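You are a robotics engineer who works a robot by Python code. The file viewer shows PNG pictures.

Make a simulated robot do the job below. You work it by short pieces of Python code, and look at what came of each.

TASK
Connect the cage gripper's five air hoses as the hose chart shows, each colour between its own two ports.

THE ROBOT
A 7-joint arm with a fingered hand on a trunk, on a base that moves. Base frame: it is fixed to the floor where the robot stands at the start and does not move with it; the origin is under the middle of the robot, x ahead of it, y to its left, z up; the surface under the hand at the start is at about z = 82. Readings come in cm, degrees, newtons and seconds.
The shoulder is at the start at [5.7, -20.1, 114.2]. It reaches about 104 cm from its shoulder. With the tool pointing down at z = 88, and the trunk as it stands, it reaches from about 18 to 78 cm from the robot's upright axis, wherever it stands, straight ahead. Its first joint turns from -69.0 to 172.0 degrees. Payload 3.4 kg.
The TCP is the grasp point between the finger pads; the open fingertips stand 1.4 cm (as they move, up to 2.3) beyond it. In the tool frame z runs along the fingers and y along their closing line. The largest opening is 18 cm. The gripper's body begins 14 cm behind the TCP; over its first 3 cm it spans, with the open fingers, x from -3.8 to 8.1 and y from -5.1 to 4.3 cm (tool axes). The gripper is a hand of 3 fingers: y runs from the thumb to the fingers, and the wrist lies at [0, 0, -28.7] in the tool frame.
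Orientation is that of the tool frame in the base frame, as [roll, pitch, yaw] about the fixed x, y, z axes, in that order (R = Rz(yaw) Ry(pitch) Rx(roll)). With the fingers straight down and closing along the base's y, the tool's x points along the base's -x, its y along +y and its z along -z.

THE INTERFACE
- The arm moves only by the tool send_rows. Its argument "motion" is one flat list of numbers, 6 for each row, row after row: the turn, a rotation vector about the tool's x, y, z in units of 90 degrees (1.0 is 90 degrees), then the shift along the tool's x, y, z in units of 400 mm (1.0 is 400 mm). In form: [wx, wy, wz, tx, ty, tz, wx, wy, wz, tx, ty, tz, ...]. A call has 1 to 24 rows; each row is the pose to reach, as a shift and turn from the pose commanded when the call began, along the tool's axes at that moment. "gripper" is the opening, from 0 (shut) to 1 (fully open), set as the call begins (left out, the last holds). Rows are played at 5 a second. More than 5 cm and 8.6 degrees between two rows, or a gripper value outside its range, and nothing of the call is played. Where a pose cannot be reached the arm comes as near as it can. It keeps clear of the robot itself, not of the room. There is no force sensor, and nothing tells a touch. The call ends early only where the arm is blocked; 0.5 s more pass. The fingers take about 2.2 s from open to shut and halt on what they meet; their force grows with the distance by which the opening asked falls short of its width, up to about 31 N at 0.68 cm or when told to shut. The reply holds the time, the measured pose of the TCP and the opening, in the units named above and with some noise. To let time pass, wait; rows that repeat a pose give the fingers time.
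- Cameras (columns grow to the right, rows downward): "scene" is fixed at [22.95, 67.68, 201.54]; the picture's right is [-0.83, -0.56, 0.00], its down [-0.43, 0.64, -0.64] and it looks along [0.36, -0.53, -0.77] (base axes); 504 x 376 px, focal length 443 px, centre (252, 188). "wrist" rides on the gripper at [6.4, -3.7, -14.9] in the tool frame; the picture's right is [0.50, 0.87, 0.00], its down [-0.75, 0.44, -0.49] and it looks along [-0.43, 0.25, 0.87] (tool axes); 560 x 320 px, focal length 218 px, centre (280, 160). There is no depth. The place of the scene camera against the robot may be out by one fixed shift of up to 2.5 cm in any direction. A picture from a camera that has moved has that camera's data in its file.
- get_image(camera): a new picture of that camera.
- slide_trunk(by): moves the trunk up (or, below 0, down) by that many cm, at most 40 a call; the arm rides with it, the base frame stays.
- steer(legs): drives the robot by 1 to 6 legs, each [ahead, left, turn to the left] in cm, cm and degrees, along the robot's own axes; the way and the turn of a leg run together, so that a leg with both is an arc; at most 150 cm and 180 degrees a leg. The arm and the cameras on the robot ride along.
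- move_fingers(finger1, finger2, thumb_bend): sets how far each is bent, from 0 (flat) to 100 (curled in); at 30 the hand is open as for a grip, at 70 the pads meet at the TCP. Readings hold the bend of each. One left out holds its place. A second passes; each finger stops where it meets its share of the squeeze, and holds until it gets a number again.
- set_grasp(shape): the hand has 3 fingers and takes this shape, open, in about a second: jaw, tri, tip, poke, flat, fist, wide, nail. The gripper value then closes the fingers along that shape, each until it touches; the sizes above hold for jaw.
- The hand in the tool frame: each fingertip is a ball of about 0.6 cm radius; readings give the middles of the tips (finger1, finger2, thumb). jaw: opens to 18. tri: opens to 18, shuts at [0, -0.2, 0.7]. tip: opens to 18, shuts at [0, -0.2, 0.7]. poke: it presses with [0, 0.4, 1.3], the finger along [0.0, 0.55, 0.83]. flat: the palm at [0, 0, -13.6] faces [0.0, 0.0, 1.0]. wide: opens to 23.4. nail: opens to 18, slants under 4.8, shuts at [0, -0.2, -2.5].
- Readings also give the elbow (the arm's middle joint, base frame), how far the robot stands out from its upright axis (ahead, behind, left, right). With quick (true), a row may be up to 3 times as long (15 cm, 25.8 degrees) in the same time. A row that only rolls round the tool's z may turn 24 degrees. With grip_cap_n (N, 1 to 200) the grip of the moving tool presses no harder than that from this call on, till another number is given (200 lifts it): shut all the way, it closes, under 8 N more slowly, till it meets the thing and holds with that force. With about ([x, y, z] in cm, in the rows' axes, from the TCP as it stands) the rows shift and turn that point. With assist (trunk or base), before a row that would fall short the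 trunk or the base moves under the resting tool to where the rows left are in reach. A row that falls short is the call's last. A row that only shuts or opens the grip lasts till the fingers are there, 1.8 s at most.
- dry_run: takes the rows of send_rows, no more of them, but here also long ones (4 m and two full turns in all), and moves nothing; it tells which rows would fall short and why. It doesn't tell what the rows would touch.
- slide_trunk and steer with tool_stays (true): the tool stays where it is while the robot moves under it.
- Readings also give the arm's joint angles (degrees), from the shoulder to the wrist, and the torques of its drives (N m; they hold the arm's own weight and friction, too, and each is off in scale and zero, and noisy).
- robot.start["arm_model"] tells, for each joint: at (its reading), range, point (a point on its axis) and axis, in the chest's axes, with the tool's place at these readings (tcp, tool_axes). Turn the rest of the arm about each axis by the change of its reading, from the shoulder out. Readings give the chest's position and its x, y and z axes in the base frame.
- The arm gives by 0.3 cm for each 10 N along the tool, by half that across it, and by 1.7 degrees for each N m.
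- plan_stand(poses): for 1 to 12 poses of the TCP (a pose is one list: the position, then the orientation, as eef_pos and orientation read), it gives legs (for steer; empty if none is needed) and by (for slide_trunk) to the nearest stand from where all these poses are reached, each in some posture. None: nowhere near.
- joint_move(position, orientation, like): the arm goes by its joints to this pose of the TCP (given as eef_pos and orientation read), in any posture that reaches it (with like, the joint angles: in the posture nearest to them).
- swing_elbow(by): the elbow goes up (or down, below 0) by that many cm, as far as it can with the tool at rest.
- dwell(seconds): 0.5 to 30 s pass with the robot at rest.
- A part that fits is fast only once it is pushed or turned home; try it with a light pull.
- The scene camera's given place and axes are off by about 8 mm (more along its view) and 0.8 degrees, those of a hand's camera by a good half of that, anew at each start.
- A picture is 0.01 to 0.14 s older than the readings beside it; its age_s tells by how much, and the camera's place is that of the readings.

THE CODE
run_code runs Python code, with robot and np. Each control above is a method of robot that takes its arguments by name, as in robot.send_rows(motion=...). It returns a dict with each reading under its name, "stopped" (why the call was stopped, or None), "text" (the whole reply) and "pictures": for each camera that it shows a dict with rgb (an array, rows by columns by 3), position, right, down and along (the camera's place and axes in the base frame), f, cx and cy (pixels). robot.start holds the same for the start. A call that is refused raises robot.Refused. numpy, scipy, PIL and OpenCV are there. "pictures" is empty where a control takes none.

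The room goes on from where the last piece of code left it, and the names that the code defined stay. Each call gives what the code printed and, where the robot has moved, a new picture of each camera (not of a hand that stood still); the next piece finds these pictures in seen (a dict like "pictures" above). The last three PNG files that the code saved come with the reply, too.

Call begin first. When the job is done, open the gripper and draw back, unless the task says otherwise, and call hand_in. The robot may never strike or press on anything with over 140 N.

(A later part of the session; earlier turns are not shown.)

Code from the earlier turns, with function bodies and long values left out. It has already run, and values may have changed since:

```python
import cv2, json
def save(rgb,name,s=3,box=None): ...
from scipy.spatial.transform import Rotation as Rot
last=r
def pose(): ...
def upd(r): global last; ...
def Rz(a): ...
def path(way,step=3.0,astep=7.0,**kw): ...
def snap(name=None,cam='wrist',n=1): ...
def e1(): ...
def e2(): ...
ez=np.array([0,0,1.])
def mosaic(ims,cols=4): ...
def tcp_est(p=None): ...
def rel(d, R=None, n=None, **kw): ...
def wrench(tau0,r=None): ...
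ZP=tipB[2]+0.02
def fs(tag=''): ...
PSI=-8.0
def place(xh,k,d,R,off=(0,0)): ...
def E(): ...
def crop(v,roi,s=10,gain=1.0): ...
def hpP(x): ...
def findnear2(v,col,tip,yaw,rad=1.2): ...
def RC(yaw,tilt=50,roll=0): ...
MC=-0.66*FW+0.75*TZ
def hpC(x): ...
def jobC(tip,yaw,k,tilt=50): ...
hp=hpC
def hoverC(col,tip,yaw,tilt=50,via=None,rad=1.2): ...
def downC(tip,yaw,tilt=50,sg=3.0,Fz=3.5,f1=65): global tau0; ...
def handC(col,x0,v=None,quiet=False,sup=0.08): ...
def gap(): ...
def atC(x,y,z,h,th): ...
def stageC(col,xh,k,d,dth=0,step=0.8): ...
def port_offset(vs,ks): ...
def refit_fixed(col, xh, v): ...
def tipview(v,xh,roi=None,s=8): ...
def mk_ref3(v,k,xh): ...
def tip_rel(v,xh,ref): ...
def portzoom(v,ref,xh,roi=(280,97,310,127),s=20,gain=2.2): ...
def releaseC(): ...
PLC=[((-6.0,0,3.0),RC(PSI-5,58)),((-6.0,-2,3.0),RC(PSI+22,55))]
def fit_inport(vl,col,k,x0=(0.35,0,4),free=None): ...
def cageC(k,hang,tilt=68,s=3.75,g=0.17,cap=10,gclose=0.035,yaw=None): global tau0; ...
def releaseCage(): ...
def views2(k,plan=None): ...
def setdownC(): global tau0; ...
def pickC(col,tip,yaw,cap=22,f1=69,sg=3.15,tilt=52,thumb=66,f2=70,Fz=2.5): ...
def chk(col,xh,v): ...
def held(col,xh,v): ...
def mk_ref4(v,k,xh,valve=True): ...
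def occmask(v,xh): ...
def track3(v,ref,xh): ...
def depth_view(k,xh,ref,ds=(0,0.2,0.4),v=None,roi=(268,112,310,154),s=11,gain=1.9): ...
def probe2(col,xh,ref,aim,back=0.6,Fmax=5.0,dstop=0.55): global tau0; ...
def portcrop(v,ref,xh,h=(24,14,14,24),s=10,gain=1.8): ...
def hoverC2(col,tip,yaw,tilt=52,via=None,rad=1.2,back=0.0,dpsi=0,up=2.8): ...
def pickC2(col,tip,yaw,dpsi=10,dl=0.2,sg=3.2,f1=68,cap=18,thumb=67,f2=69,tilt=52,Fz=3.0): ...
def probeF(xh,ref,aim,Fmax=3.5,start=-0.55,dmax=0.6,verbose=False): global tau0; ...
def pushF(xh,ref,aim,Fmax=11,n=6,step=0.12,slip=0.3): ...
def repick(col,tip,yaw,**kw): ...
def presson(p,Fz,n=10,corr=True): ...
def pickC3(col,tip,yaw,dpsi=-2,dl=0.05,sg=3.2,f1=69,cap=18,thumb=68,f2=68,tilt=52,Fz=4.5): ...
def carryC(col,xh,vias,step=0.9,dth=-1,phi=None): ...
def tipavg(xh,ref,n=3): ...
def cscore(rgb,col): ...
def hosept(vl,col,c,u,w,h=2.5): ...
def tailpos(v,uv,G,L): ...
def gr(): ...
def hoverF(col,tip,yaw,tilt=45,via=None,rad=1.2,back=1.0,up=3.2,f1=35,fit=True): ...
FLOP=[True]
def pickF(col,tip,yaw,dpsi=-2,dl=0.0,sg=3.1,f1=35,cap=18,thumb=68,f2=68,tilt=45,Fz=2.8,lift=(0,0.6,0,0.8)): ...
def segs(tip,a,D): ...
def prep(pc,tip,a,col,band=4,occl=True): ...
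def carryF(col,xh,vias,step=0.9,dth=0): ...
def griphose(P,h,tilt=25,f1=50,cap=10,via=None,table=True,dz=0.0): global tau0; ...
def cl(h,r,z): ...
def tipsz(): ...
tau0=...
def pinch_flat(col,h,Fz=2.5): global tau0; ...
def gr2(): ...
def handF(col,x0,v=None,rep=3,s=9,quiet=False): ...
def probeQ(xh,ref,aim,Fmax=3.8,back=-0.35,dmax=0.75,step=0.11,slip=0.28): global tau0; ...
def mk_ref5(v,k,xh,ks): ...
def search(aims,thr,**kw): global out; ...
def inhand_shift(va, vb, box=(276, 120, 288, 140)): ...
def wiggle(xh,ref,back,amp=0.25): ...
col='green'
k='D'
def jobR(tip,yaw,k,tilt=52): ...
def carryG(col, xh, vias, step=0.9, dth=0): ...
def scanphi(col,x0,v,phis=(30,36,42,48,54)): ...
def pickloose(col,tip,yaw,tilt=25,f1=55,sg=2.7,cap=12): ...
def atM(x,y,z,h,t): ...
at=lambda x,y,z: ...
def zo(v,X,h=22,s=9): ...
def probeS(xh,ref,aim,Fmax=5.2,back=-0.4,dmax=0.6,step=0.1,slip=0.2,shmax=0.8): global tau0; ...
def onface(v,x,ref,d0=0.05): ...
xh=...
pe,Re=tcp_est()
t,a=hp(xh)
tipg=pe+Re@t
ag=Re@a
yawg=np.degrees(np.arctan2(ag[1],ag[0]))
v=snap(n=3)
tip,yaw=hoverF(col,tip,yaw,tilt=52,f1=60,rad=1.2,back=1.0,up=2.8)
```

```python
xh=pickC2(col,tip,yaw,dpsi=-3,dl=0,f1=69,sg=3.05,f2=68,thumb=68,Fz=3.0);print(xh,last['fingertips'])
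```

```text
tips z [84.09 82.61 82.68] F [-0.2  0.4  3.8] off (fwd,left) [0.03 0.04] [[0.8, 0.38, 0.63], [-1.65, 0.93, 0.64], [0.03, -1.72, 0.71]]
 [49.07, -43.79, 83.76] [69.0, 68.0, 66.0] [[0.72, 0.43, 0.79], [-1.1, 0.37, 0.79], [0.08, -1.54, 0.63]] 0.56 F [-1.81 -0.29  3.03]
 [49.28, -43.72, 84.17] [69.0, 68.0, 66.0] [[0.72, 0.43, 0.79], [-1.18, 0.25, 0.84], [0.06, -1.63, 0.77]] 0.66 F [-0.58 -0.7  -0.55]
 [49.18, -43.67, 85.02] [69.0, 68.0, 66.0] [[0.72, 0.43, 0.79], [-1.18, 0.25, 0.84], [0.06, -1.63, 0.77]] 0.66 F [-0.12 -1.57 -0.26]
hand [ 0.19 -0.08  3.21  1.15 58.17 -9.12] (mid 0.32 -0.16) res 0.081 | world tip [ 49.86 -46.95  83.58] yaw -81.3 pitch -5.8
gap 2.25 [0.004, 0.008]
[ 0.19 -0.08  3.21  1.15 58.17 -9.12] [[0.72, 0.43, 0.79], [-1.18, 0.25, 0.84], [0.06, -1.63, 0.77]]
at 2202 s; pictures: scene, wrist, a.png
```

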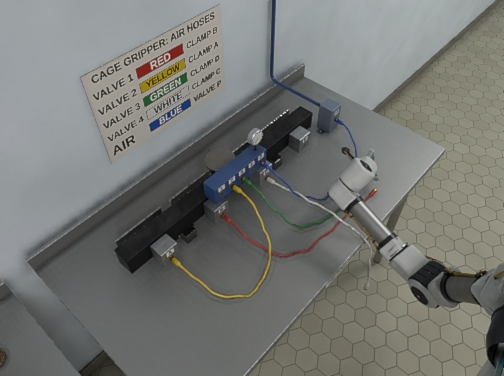

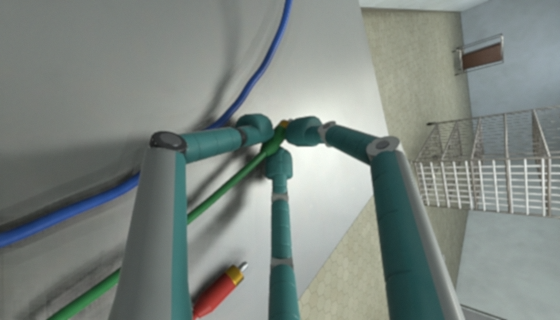

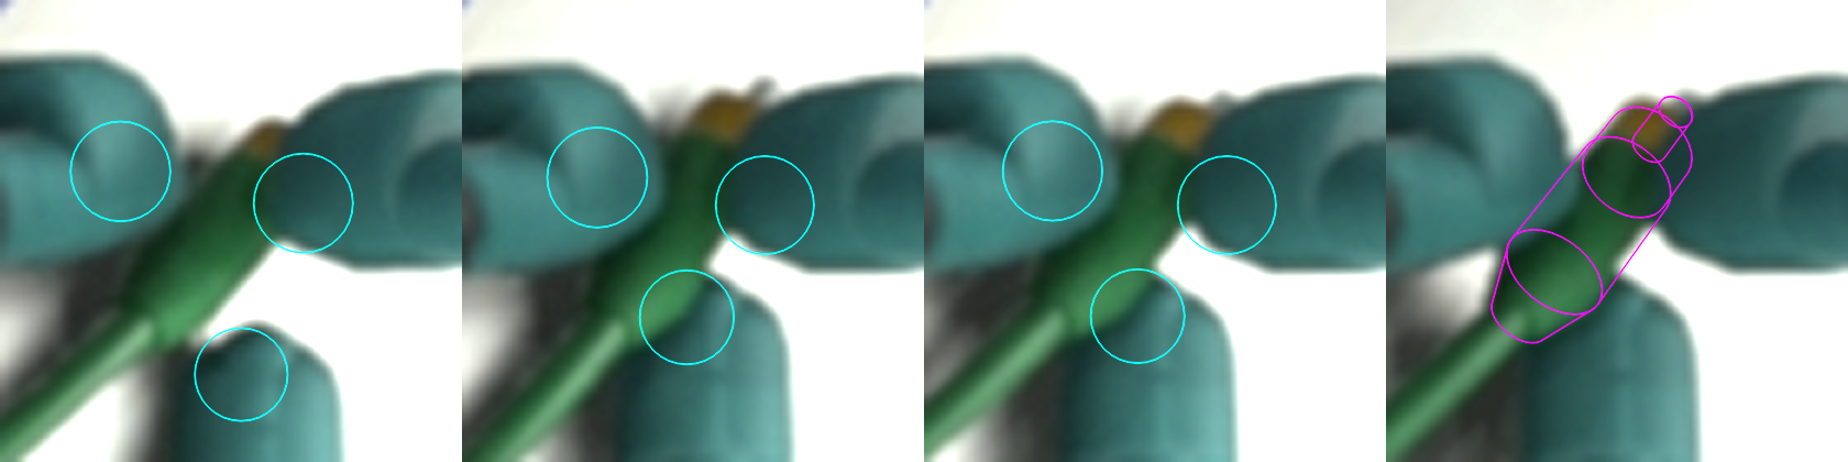

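```python
xh[4]=53.5
xh=carryG(col,xh,[(51,-44,86.5,-78),(56,-43.5,88,-63),(60.5,-41,88,-42),(62.5,-37.5,87.6,-20),(63.5,-35.9,87.6,-8)])
v=snap(n=8);fits=scanphi(col,xh,v,phis=(44,48,52,56,60))
save(mosaic([tipview(v,f,(255,105,305,165),s=6) for f in fits],6),'b.png',1)
```

```text
(51, -44, 86.5, -78) [-1.18  0.25  0.84  0.06 -1.63  0.77] gap 2.25 [  0.18  -0.08   3.2    1.42  53.5  -13.81] free phi 59.3 held 0.79
(56, -43.5, 88, -63) [-1.18  0.25  0.84  0.06 -1.63  0.77] gap 2.25 [ 0.18 -0.08  3.2   0.72 53.5  -6.34] free phi 53.8 held 0.79
(60.5, -41, 88, -42) [-1.18  0.25  0.84  0.06 -1.63  0.77] gap 2.25 [  0.22  -0.08   3.19   0.18  53.5  -14.34] free phi 52.6 held 0.77
(62.5, -37.5, 87.6, -20) [-1.18  0.25  0.84  0.06 -1.63  0.77] gap 2.25 [  0.25  -0.08   3.19  -1.31  53.5  -11.69] free phi 53.4 held 0.80
(63.5, -35.9, 87.6, -8) [-1.18  0.25  0.84  0.06 -1.63  0.77] gap 2.25 [  0.26  -0.08   3.18  -2.17  53.5  -12.77] free phi 49.0 held 0.75
[  0.24  -0.13   3.11   0.77  44.   -14.02] res 0.0730
[  0.24  -0.12   3.14  -0.56  48.   -13.36] res 0.0714
[  0.25  -0.13   3.2   -2.18  52.   -11.06] res 0.0711
[  0.25  -0.12   3.24  -3.    56.   -11.65] res 0.0734
[  0.26  -0.12   3.27  -3.4   60.   -11.92] res 0.0776
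at 2211 s; pictures: scene, wrist, a.png, b.png
```

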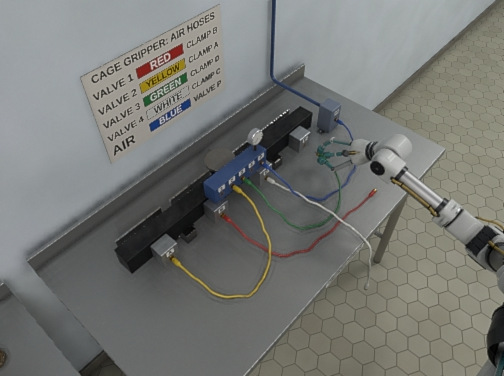

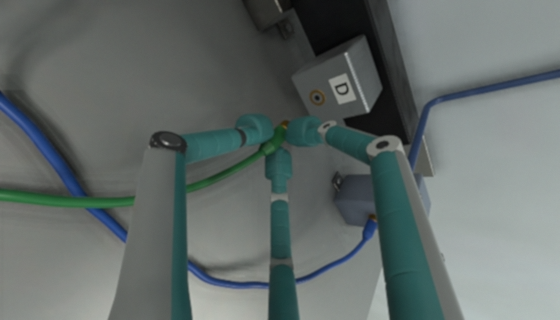

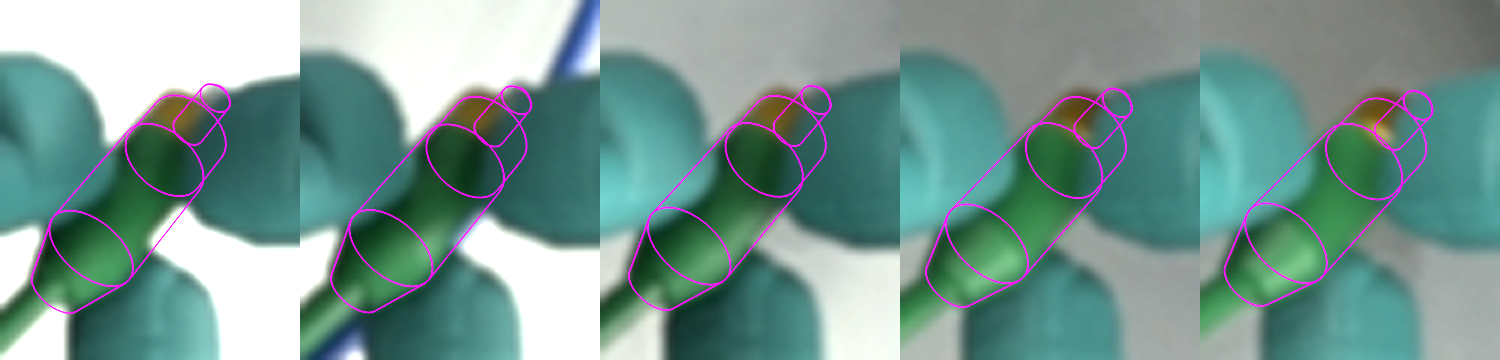

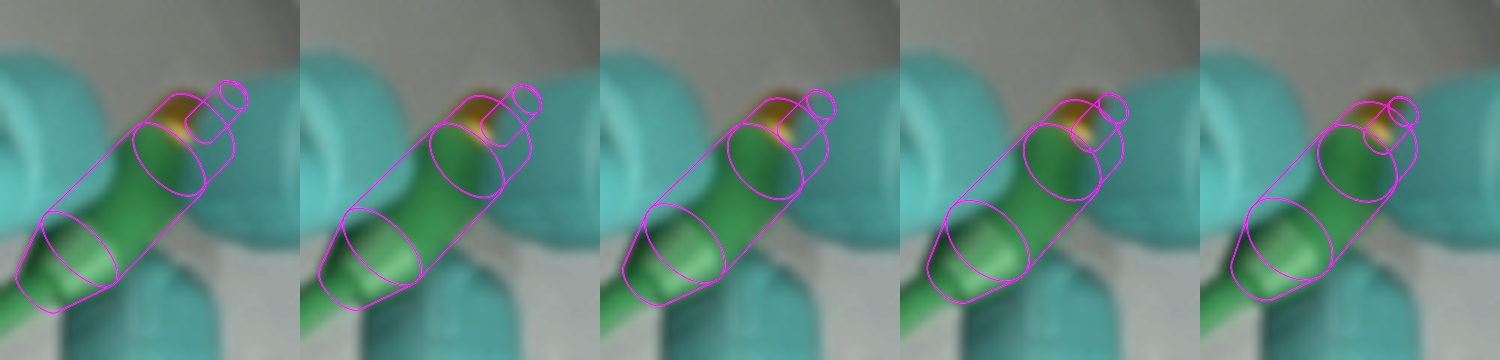

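```python
xh=refit_fixed(col,np.r_[0.25,-0.1,3.18,-1.5,51,-12],v);print(xh)
R=RC(PSI-xh[3],xh[4]);p,R=place(xh,k,3.8,R,off=(0,0.1));path([(p,R)],step=0.5,astep=2.0);v=snap(n=8);chk(col,xh,v)
xh=refit_fixed(col,xh,v);print(xh)
ref=mk_ref4(v,k,xh,valve=False);print(ref['T'],tip_rel(v,xh,ref)[:2])
for i in range(2):
    d,v=tipavg(xh,ref,2)
    rel(E().T@np.r_[np.clip(-1.3-d[0],0,1.3),0.9*(np.array([0.03,-0.1])-d[1:])],step=0.5)
v=snap(n=8);x2=refit_fixed(col,xh,v);print(x2,tip_rel(v,x2,ref)[:2],last['fingertips'])
save(mosaic([tipview(v,x2,(262,95,322,160),s=8),tipview(v,x2,(262,95,322,160),s=8,) ],2),'b.png',1)
```

```text
[  0.25  -0.1    3.16  -1.45  51.   -13.16]
[  0.25  -0.1    3.15  -2.14  51.   -13.13]
port offset [-0.01 -0.02 -0.01] px 0.00 ['D']
[-0.02 -0.01 -0.01] (array([-3.94,  0.1 , -0.04]), array([ 1.  , -0.01,  0.  ]))
[  0.26  -0.1    3.15  -2.38  51.   -12.96] (array([-1.36,  0.01, -0.19]), array([ 1.  , -0.01,  0.  ])) [[0.72, 0.43, 0.79], [-1.18, 0.25, 0.84], [0.06, -1.63, 0.77]]
at 2214 s; pictures: scene, wrist, b.png
```

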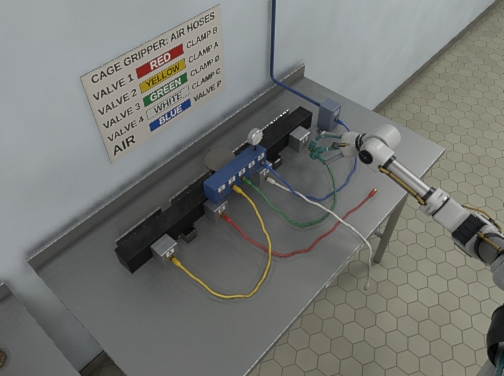

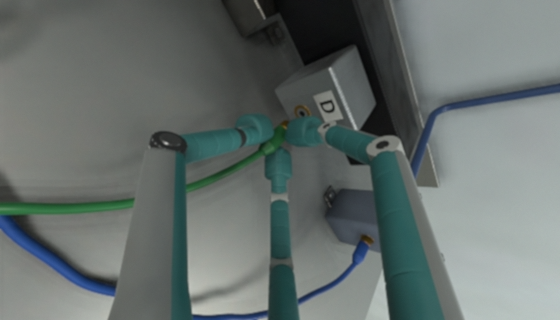

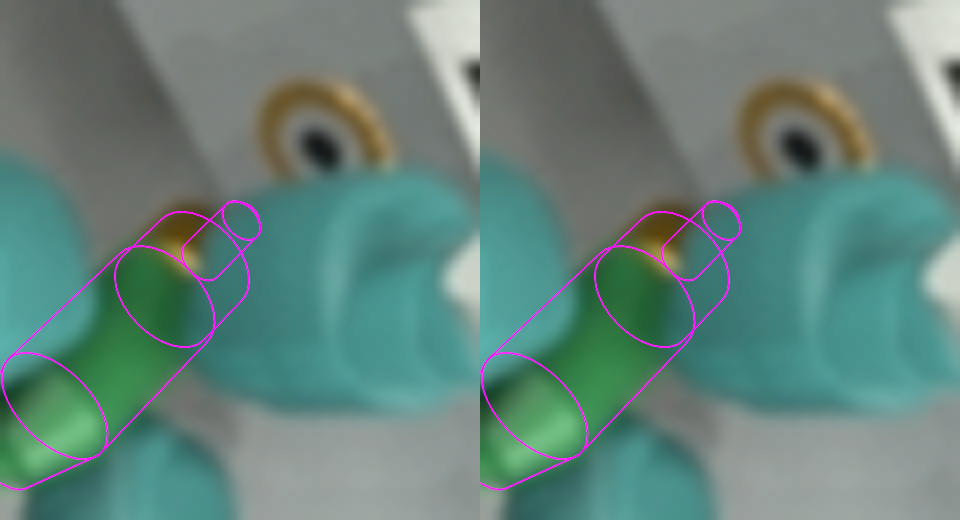

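```python
xh=x2
r=probeS(xh,ref,(0.03,-0.15),dmax=0.5,Fmax=5.6,slip=0.15)
x=refit_fixed(col,xh,r[1]);x=refit_fixed(col,x,r[1]);print(x,*onface(r[1],x,ref))
```

```text
[-0.46  0.04 -0.11] F [0. 0. 0.] shift [0.   0.02] [-1.18  0.25  0.84  0.06 -1.63  0.77]
[-0.29  0.07 -0.11] F [-1.4  0.2  0.6] shift [-0.02 -0.02] [-1.18  0.25  0.84  0.06 -1.63  0.77]
[-0.17  0.01 -0.08] F [ 0.7 -0.1 -0.5] shift [-0.01  0.01] [-1.18  0.25  0.84  0.06 -1.63  0.77]
[-0.06 -0.06 -0.11] F [-1.7  0.2  0.5] shift [-0.01  0.03] [-1.18  0.25  0.84  0.06 -1.63  0.77]
[ 0.01  0.02 -0.11] F [-0.9 -0.3 -0. ] shift [-0.04  0.05] [-1.18  0.25  0.84  0.06 -1.63  0.77]
[ 0.14  0.08 -0.17] F [-1.2 -0.1  0. ] shift [-0.08  0.19] [-1.18  0.25  0.84  0.06 -1.63  0.77]
[ 0.26  0.06 -0.21] F [-4.2 -0.1  0.3] shift [-0.42  1.33] [-1.39  0.1   0.79  0.06 -1.63  0.77]
[  0.3   -0.1    2.97  -5.45  51.   -11.16] [ 0.1  -0.07 -0.22] [-0.05 -0.18] [ 1.   -0.46 -1.03] [ 1.   -0.07  0.  ]
at 2219 s; pictures: scene, wrist, a.png
```

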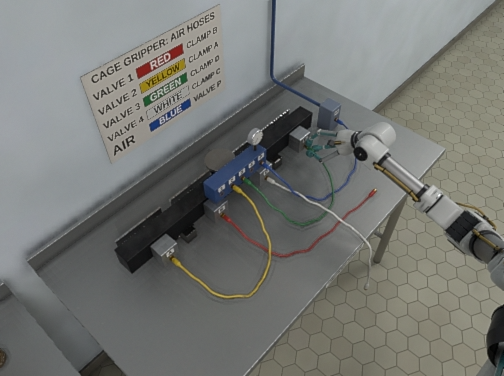

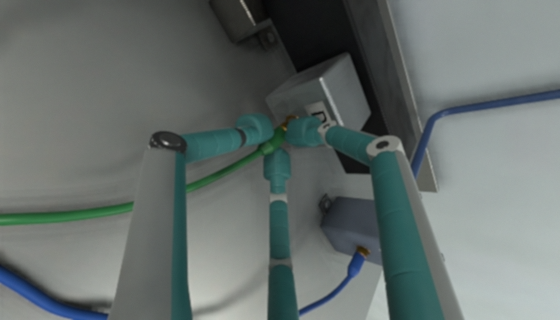

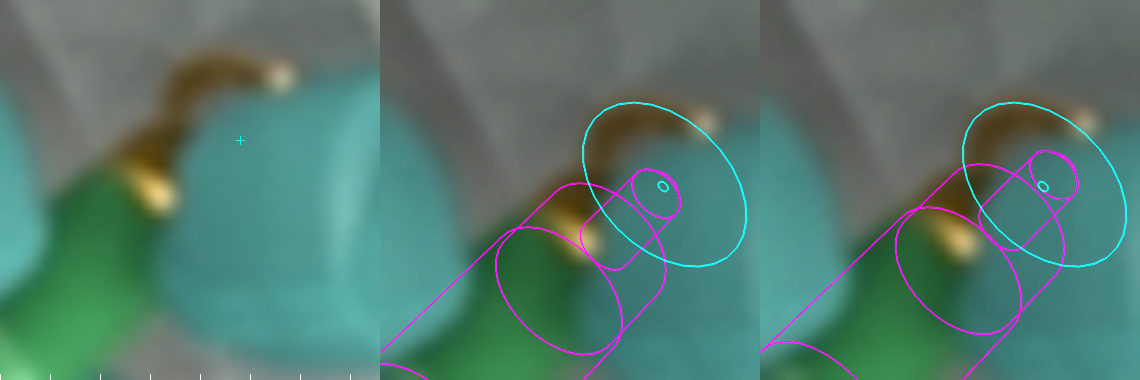

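```python
xh=x
rel(-1.6*e1()+0.15*ez,step=0.4)
v=snap(n=8);x3,_,_=handF(col,xh,rep=2,v=v,quiet=True);x2=refit_fixed(col,np.r_[xh[:5],x3[5]],v);x2=refit_fixed(col,x2,v);print(x3,x2,last['fingertips'],gap());xh=x2
d,w,q=tip_rel(v,xh,ref);print(d,w)
fits=scanphi(col,xh,v,phis=(44,48,52,56,60))
R=RC(PSI-xh[3]+0.5,xh[4]);p,R=place(xh,k,1.5,R,off=(0,0.2));path([(p,R)],step=0.5,astep=2.0)
v=snap(n=8);x2=refit_fixed(col,xh,v);print(x2,tip_rel(v,x2,ref)[:2],last['fingertips']);xh=x2
save(mosaic([tipview(v,x2,(262,95,322,160),s=8)],2),'b.png',1)
```

```text
[ 0.24 -0.29  3.13 -5.15 49.31 -9.84] [  0.3   -0.1    3.01  -5.7   51.   -10.38] [[0.72, 0.43, 0.79], [-1.39, 0.1, 0.79], [0.06, -1.63, 0.77]] 2.257387870969453
[-1.45 -0.07  0.02] [ 1.   -0.07  0.  ]
[  0.26  -0.19   3.01  -3.42  44.   -12.64] res 0.0756
[  0.25  -0.21   3.07  -4.9   48.   -10.86] res 0.0738
[  0.27  -0.21   3.1   -5.79  52.   -10.43] res 0.0732
[ 0.27 -0.22  3.17 -6.96 56.   -8.68] res 0.0747
[ 0.27 -0.21  3.23 -7.61 60.   -8.87] res 0.0788
[  0.3   -0.1    3.02  -5.78  51.   -13.74] (array([-1.62,  0.01,  0.06]), array([1., 0., 0.])) [[0.72, 0.43, 0.79], [-1.39, 0.1, 0.79], [0.06, -1.63, 0.77]]
at 2222 s; pictures: scene, wrist, b.png
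```

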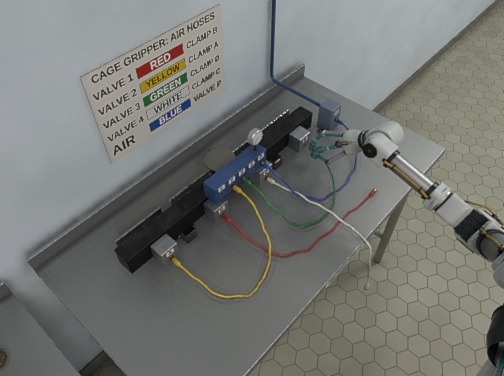

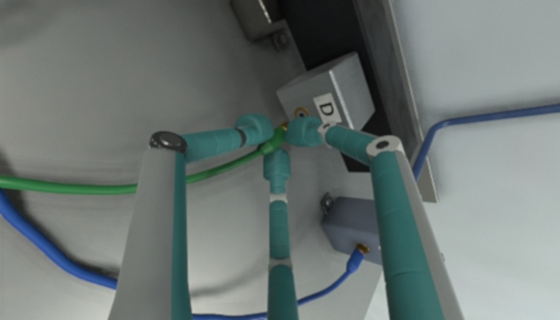

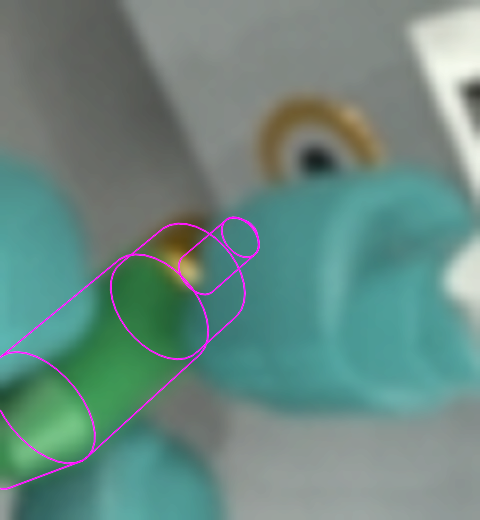

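```python
r=probeS(xh,ref,(0.07,0.03),dmax=0.5,Fmax=5.6,slip=0.15,shmax=0.6)
x=refit_fixed(col,xh,r[1]);x=refit_fixed(col,x,r[1]);print(x,*onface(r[1],x,ref))
```

```text
[-0.41  0.13 -0.  ] F [0. 0. 0.] shift [-0.04  0.03] [-1.39  0.1   0.79  0.06 -1.63  0.77]
[-0.36  0.08 -0.  ] F [-0.5  0.1  0.2] shift [ 0.02 -0.05] [-1.39  0.1   0.79  0.06 -1.63  0.77]
[-0.15  0.09 -0.03] F [-0.4 -0.1  0.1] shift [-0.02  0.03] [-1.39  0.1   0.79  0.06 -1.63  0.77]
[-0.01  0.15 -0.04] F [-0.8  0.5  0.2] shift [-0.01 -0.01] [-1.39  0.1   0.79  0.06 -1.63  0.77]
[0.08 0.09 0.02] F [ 1.6  0.2 -1. ] shift [-0.16  0.18] [-1.39  0.1   0.79  0.06 -1.63  0.77]
[0.12 0.03 0.02] F [-1.7  0.   0.1] shift [-0.23  0.15] [-1.39  0.1   0.79  0.06 -1.63  0.77]
[ 0.22  0.03 -0.03] F [-3.8  0.6  0.3] shift [-0.73  0.96] [-1.37 -0.02  0.74  0.06 -1.63  0.77]
[  0.33  -0.1    2.88  -7.08  51.   -11.01] [ 0.08 -0.01 -0.03] [0. 0.] [ 1.   -0.39 -1.01] [ 1.   -0.02  0.  ]
at 2227 s; pictures: scene, wrist, a.png
```

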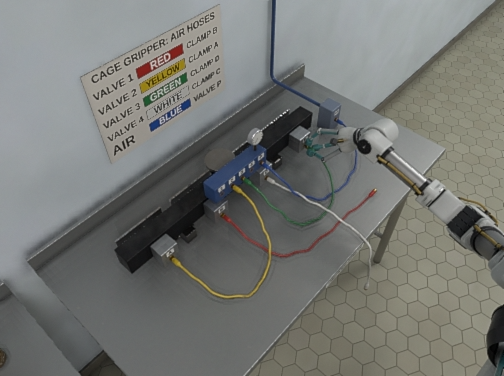

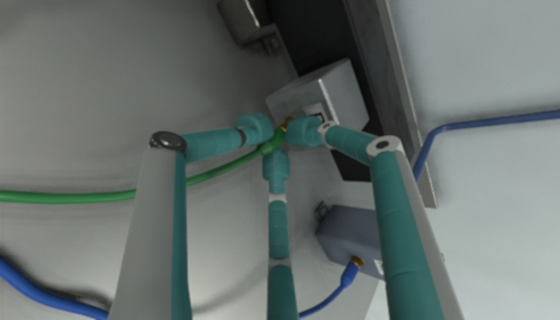

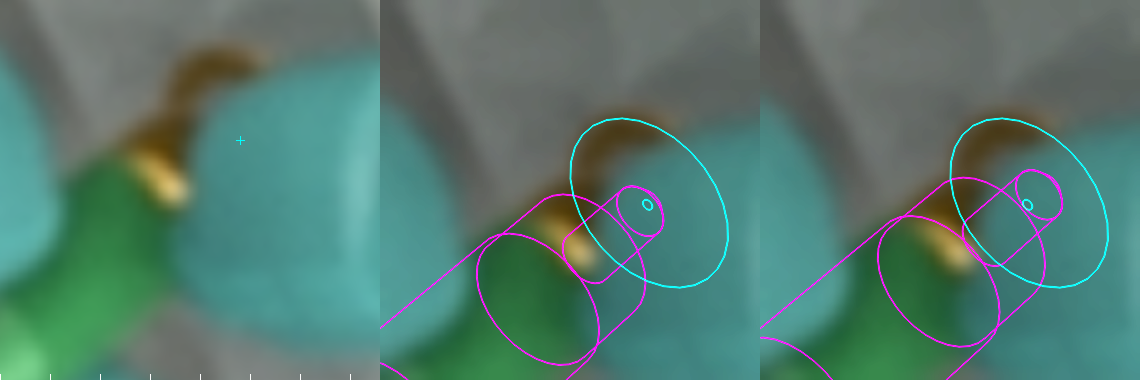

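```python
xh=x;ims=[]
for i in range(2):
    rel(E().T@np.r_[0.1,0.02,0.0]);v=snap(n=6);F=np.mean([E()@wrench(tau0)],0)
    x=refit_fixed(col,xh,v);x=refit_fixed(col,x,v);print(x,tip_rel(v,x,ref)[0],'hand',tip_rel(v,xh,ref)[0],'F',F.round(1),np.array(last['fingertips']).ravel(),'gap %.2f'%gap())
    ims.append(depth_view(k,x,ref,ds=(0.1,),v=v,roi=(262,105,303,150),s=9,gain=1.6)[1])
    if gap()<2.02: break
save(mosaic(ims,3),'a.png',1)
```

```text
[  0.34  -0.1    2.83  -7.84  51.   -11.01] [ 0.15 -0.01 -0.08] hand [ 0.19  0.01 -0.08] F [-3.5  0.3 -0.1] [ 0.72  0.43  0.79 -1.37 -0.02  0.74 -0.02 -1.68  0.72] gap 2.14
[  0.34  -0.1    2.79  -8.13  51.   -11.55] [0.12 0.02 0.02] hand [0.21 0.06 0.02] F [-3.8 -0.2 -0.5] [ 0.72  0.43  0.79 -1.37 -0.02  0.74 -0.02 -1.68  0.72] gap 2.14
at 2228 s; pictures: scene, wrist, a.png
```

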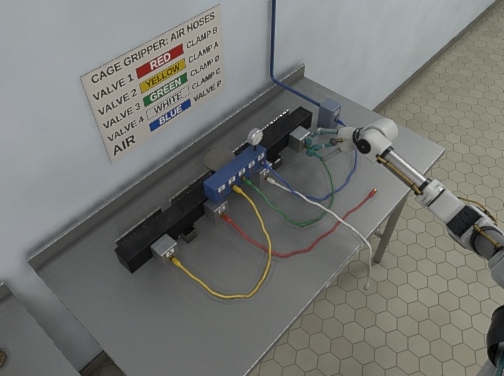

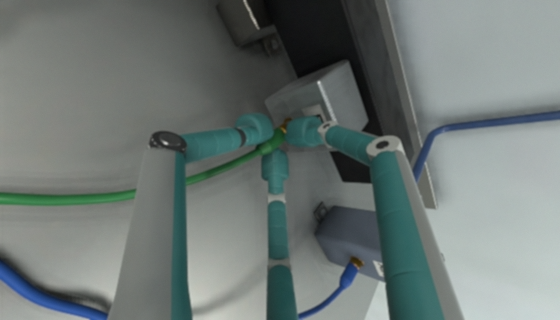

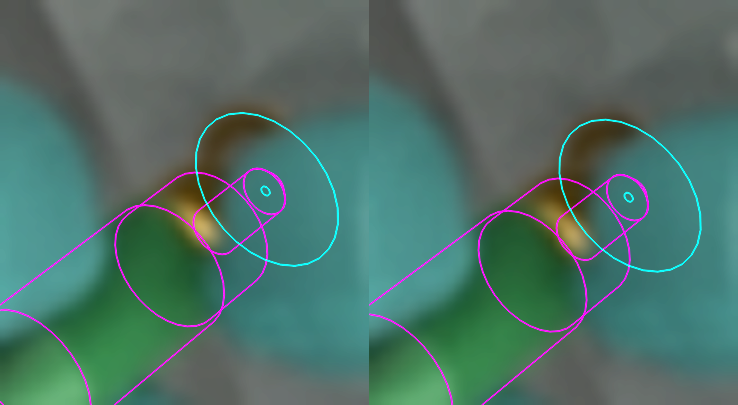

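```python
xh=x;x00=x.copy();ims=[]
def stepL(dv):
    global xh
    rel(E().T@np.array(dv,float));v=snap(n=6);F=E()@wrench(tau0)
    x=refit_fixed(col,xh,v);x=refit_fixed(col,x,v);xh=x
    print(dv,x,'tip',tip_rel(v,x,ref)[0],'hand',tip_rel(v,x00,ref)[0],'F',F.round(1),np.array(last['fingertips'])[1:].ravel(),'gap %.2f'%gap())
    ims.append(depth_view(k,x,ref,ds=(0.1,),v=v,roi=(262,105,303,150),s=8,gain=1.6)[1]);chk(col,x,v)
for dv in [(0,-0.1,0),(0,-0.1,0),(0,-0.1,0)]:
    stepL(dv)
    if gap()<2.02: break
save(mosaic(ims,4),'a.png',1)
```

```text
(0, -0.1, 0) [  0.37  -0.1    2.77  -7.83  51.   -10.5 ] tip [ 0.12  0.02 -0.02] hand [ 0.14 -0.02 -0.02] F [-3.2  0.9 -1.1] [-1.47 -0.07  0.74 -0.02 -1.68  0.72] gap 2.17
(0, -0.1, 0) [  0.37  -0.1    2.8   -5.32  51.   -14.14] tip [0.12 0.02 0.04] hand [ 0.12 -0.15  0.03] F [ 0.4  0.1 -1.5] [-1.41  0.    0.83 -0.02 -1.68  0.72] gap 2.18
(0, -0.1, 0) [  0.37  -0.1    2.81  -4.56  51.   -14.7 ] tip [ 0.12 -0.01  0.03] hand [ 0.12 -0.21  0.02] F [-2.7  1.1 -1.1] [-1.41  0.    0.83 -0.02 -1.68  0.72] gap 2.18
at 2230 s; pictures: scene, wrist, a.png
```

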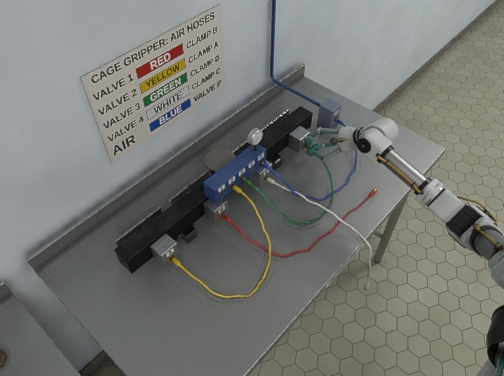

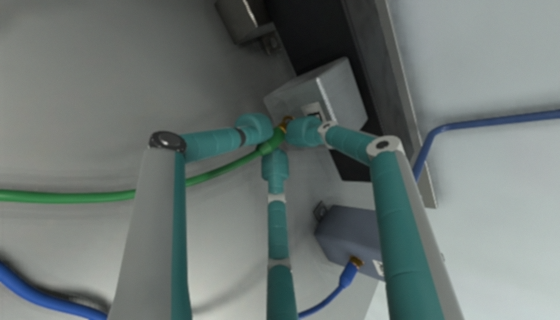

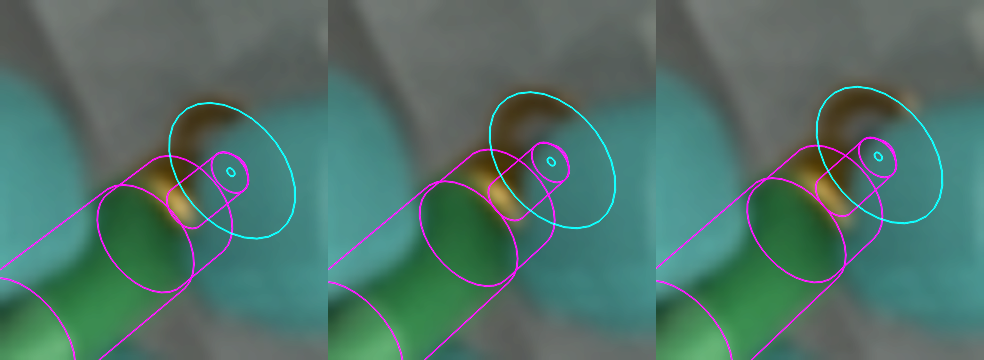

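```python
ims=[]
def turnG(dyaw=0,dtilt=0,dv=(0,0,0)):
    global xh
    p0,R0=pose();Q=Rz(dyaw)@Rot.from_rotvec(e2()*np.radians(-dtilt)).as_matrix();G=R0@MC
    rel(G-Q@G+E().T@np.array(dv,float),Q@R0);v=snap(n=6);F=E()@wrench(tau0)
    x=refit_fixed(col,xh,v);x=refit_fixed(col,x,v);xh=x;d,w,q=tip_rel(v,x,ref)
    print(x,'tip',d,w,'F',F.round(1),np.array(last['fingertips'])[1:].ravel(),'gap %.2f'%gap())
    ims.append(depth_view(k,x,ref,ds=(0.1,),v=v,roi=(270,105,306,141),s=11,gain=1.7)[0]);chk(col,x,v)
    return v
for i in range(3):
    v=turnG(-1.7,dv=(0.02,0,0))
    if gap()<2.05: break
ims.append(depth_view(k,xh,ref,ds=(0.1,),v=v,roi=(270,105,306,141),s=11,gain=1.7)[1])
save(mosaic(ims,4),'a.png',1)
```

```text
[  0.37  -0.1    2.81  -4.07  51.   -14.17] tip [ 0.12 -0.03  0.01] [ 1.    0.01 -0.01] F [-1.9  0.4 -1.1] [-1.41  0.    0.83 -0.02 -1.68  0.72] gap 2.18
[  0.4   -0.11   2.75  -2.32  51.   -13.23] tip [ 0.09 -0.02  0.06] [ 1.    0.01 -0.  ] F [-2.6  1.3 -0.9] [-1.41  0.    0.83 -0.02 -1.68  0.72] gap 2.18
[  0.39  -0.11   2.78  -0.54  51.   -15.52] tip [ 0.09 -0.    0.08] [ 1.    0.01 -0.  ] F [-3.5  0.  -0.8] [-1.41  0.    0.83 -0.02 -1.68  0.72] gap 2.18
at 2232 s; pictures: scene, wrist, a.png
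```

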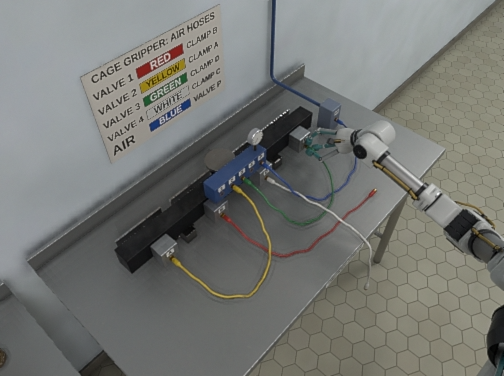

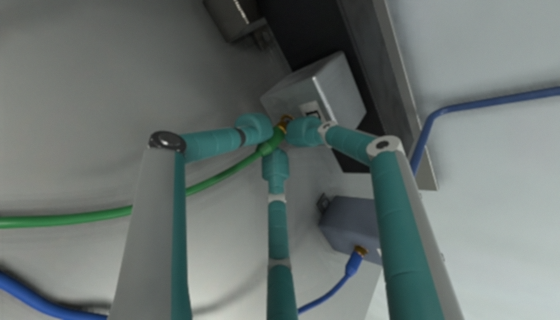

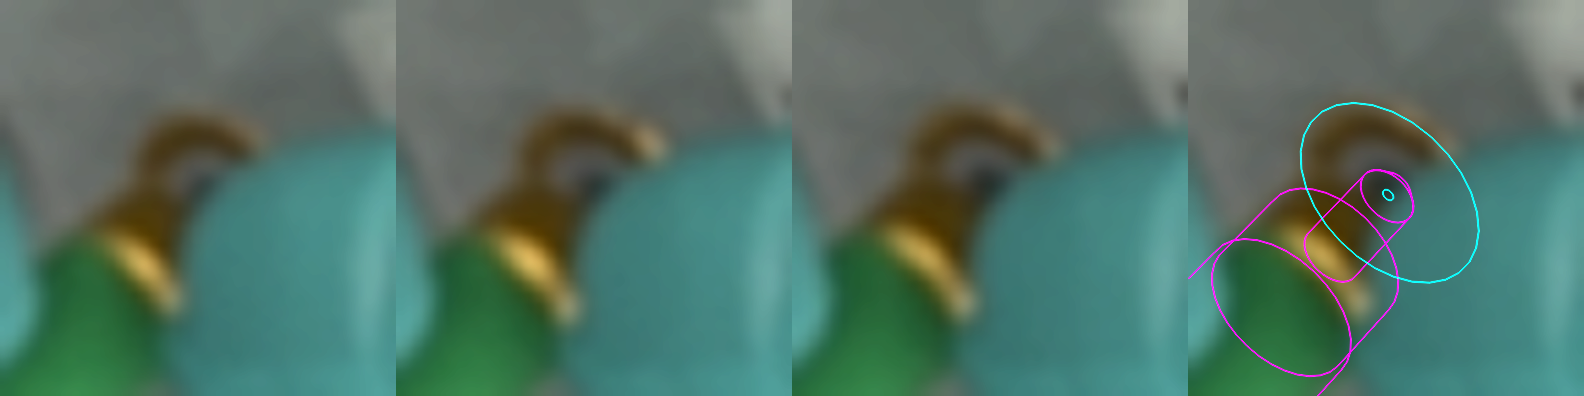

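```python
print({kk:vv for kk,vv in last.items() if kk not in('pictures','text')})
ims=[]
upd(robot.send_rows(motion=[0]*18,grip_cap_n=25));fs()
v=turnG(0)
save(mosaic(ims,4),'a.png',1)
```

```text
{'stopped': None, 't': 2231.9, 'eef_pos': [68.66, -37.1, 88.88], 'orientation': [148.7, -42.3, 35.5], 'grip_width': 0.71, 'shape': 'fingers', 'bend': [69.0, 67.0, 65.0], 'fingertips': [[0.72, 0.43, 0.79], [-1.41, 0.0, 0.83], [-0.02, -1.68, 0.72]], 'joint angles': [23.9, 44.6, 0.8, 76.6, 44.8, -52.2, 55.6], 'joint torques': [18.68, 15.77, 7.55, 7.84, -1.14, 1.35, 0.15], 'elbow': [13.03, -18.92, 102.19], "joints allow a turn about the tool's z of": [210.0, -360.0], 'trunk travel left (down, up)': [-36.9, 17.3], 'robot x, y, heading': [-2.73, 28.36, -0.2], 'stands out': [73.5, 28.6, 25.5, 70.0], 'chest position': [-1.82, 27.55, 126.18], 'chest axes': [[0.9996, -0.0026, -0.0286], [0.0028, 1.0, 0.0056], [0.0286, -0.0057, 0.9996]]}
 [68.67, -37.16, 88.92] [69.0, 68.0, 64.0] [[0.72, 0.43, 0.79], [-1.02, 0.52, 0.72], [0.0, -1.76, 0.58]] 0.75 F [ 4.02 -1.89 -1.15]
[ 0.71 -0.11  2.31 -7.38 51.   -6.79] tip [-0.3  -0.02  0.06] [ 0.99 -0.11 -0.  ] F [ 1.9 -0.9 -1. ] [-0.98  0.55  0.76  0.06 -0.65  0.74] gap 1.59
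Traceback (most recent call last):
  File "code329", line 4, in <module>
    v=turnG(0)
  File "code328", line 8, in turnG
    ims.append(depth_view(k,x,ref,ds=(0.1,),v=v,roi=(270,105,306,141),s=11,gain=1.7)[0]);chk(col,x,v)
                                                                                         ~~~^^^^^^^^^
  File "code178", line 3, in chk
    if col!='white' and h<0.35: save(hview(v=v),'a.png',1);raise RuntimeError('plug lost (%.2f)'%h)
                                                           ^^^^^^^^^^^^^^^^^^^^^^^^^^^^^^^^^^^^^^^^
RuntimeError: plug lost (0.11)
at 2234 s; pictures: scene, wrist, a.png
```

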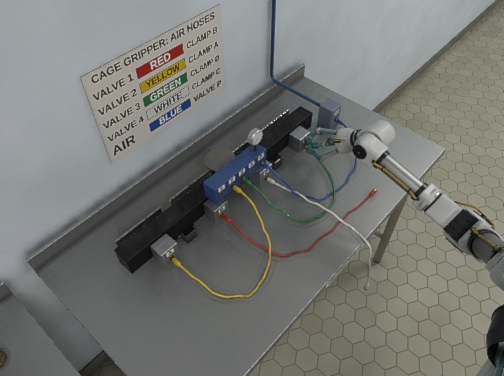

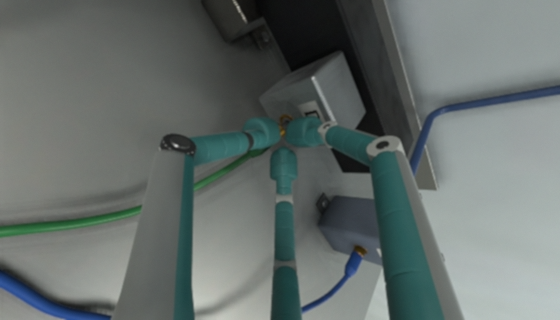

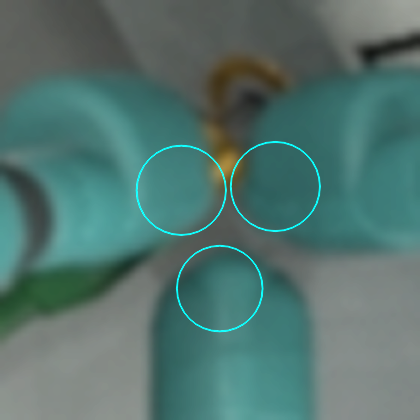

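```python
v=snap(n=8)
a=crop(v,(225,95,325,175),8,1.7)
s=robot.get_image(camera='scene')['pictures']['scene']['rgb']
b=cv2.resize(s[120:185,280:345],None,fx=10,fy=10,interpolation=cv2.INTER_CUBIC)
save(mosaic([a,b],2),'a.png',1);fs()
```

```text
[68.67, -37.12, 88.91] [69.0, 68.0, 70.0] [[0.72, 0.43, 0.79], [-0.98, 0.55, 0.76], [0.06, -0.65, 0.74]] 0.0 F [ 1.74 -1.19 -0.98]
at 2234 s; pictures: a.png
```

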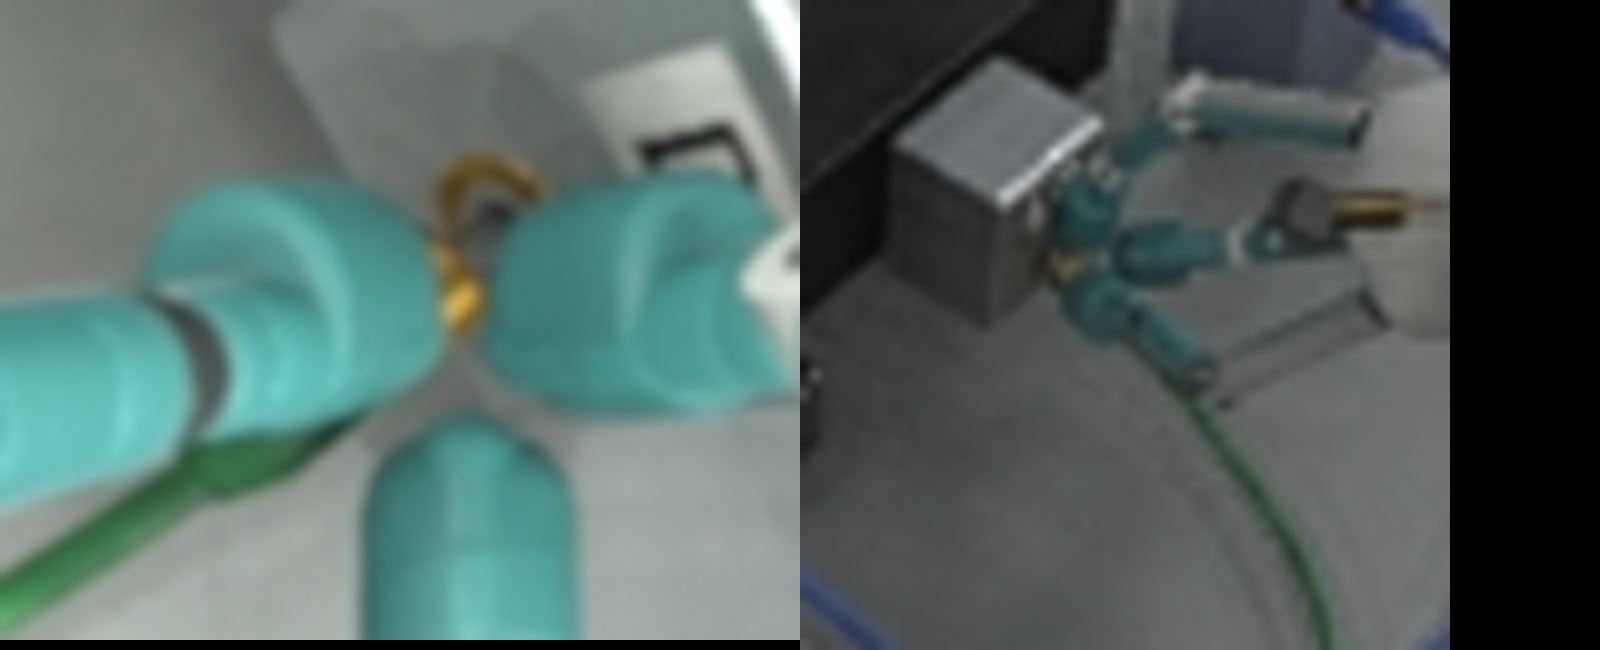

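```python
ims=[]
for dv in [(0,0,0.4),(0,0,0.5),(-0.3,0,0.8),(-0.8,0,1.2)]:
    rel(E().T@np.array(dv,float),step=0.25);v=snap(n=4);ims.append(crop(v,(215,90,325,190),4,1.6))
save(mosaic(ims,4),'a.png',1);fs()
```

```text
[67.69, -37.15, 91.76] [69.0, 68.0, 68.0] [[0.72, 0.43, 0.79], [-0.98, 0.55, 0.76], [0.04, -1.12, 0.67]] 0.14 F [ 5.33 -1.32 -1.48]
at 2238 s; pictures: scene, wrist, a.png
```

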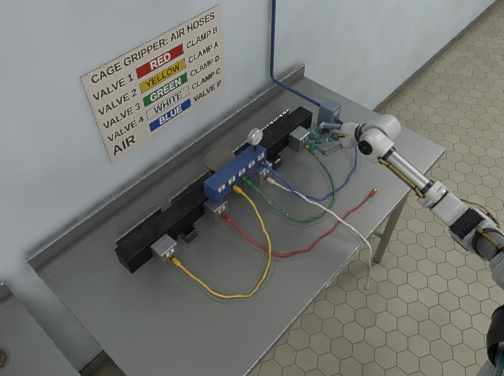

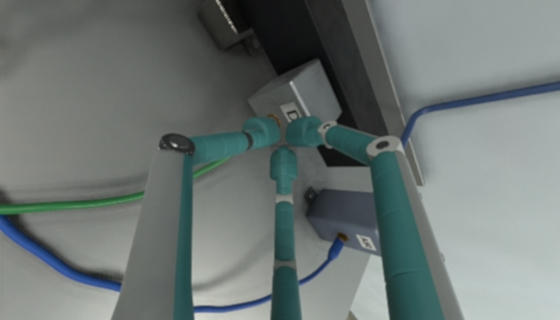

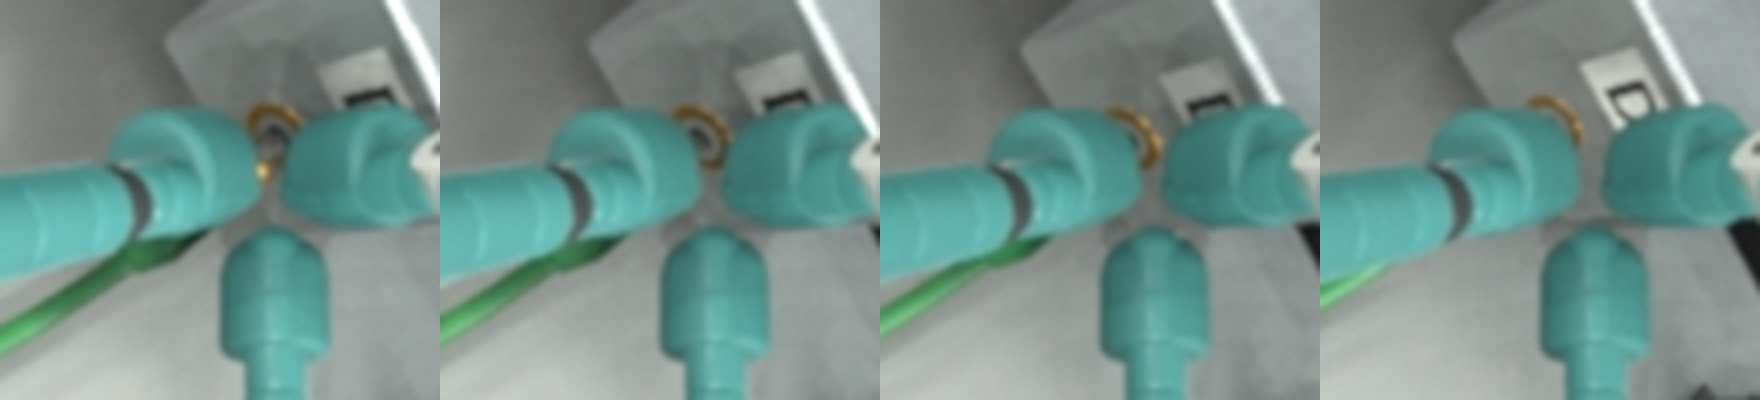

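```python
rel(E().T@np.array([-1.0,0,1.0]),step=0.5)
upd(robot.send_rows(motion=[0]*12,gripper=0.24,grip_cap_n=10))
print(PLC)
hv=views2(k)
hang,ims=fit_inport(hv,col,k,x0=(0.15,0,20));print(hang)
save(mosaic(ims,2),'a.png',1)
save(mosaic([crop(v,(200,70,360,200),5,1.5) for v in hv],2),'b.png',1)
```

```text
[((-6.0, 0, 3.0), array([[ 0.56,  0.06,  0.83],
       [ 0.38, -0.9 , -0.19],
       [ 0.73,  0.42, -0.53]])), ((-6.0, -2, 3.0), array([[ 0.36,  0.49,  0.79],
       [ 0.61, -0.77,  0.2 ],
       [ 0.71,  0.41, -0.57]]))]
depth 0.18 yaw 4.0 pitch 28.6 port offset [0. 0. 0.]
[ 71.47 -36.93  87.73  -4.01  28.61]
at 2243 s; pictures: scene, wrist, a.png, b.png
```

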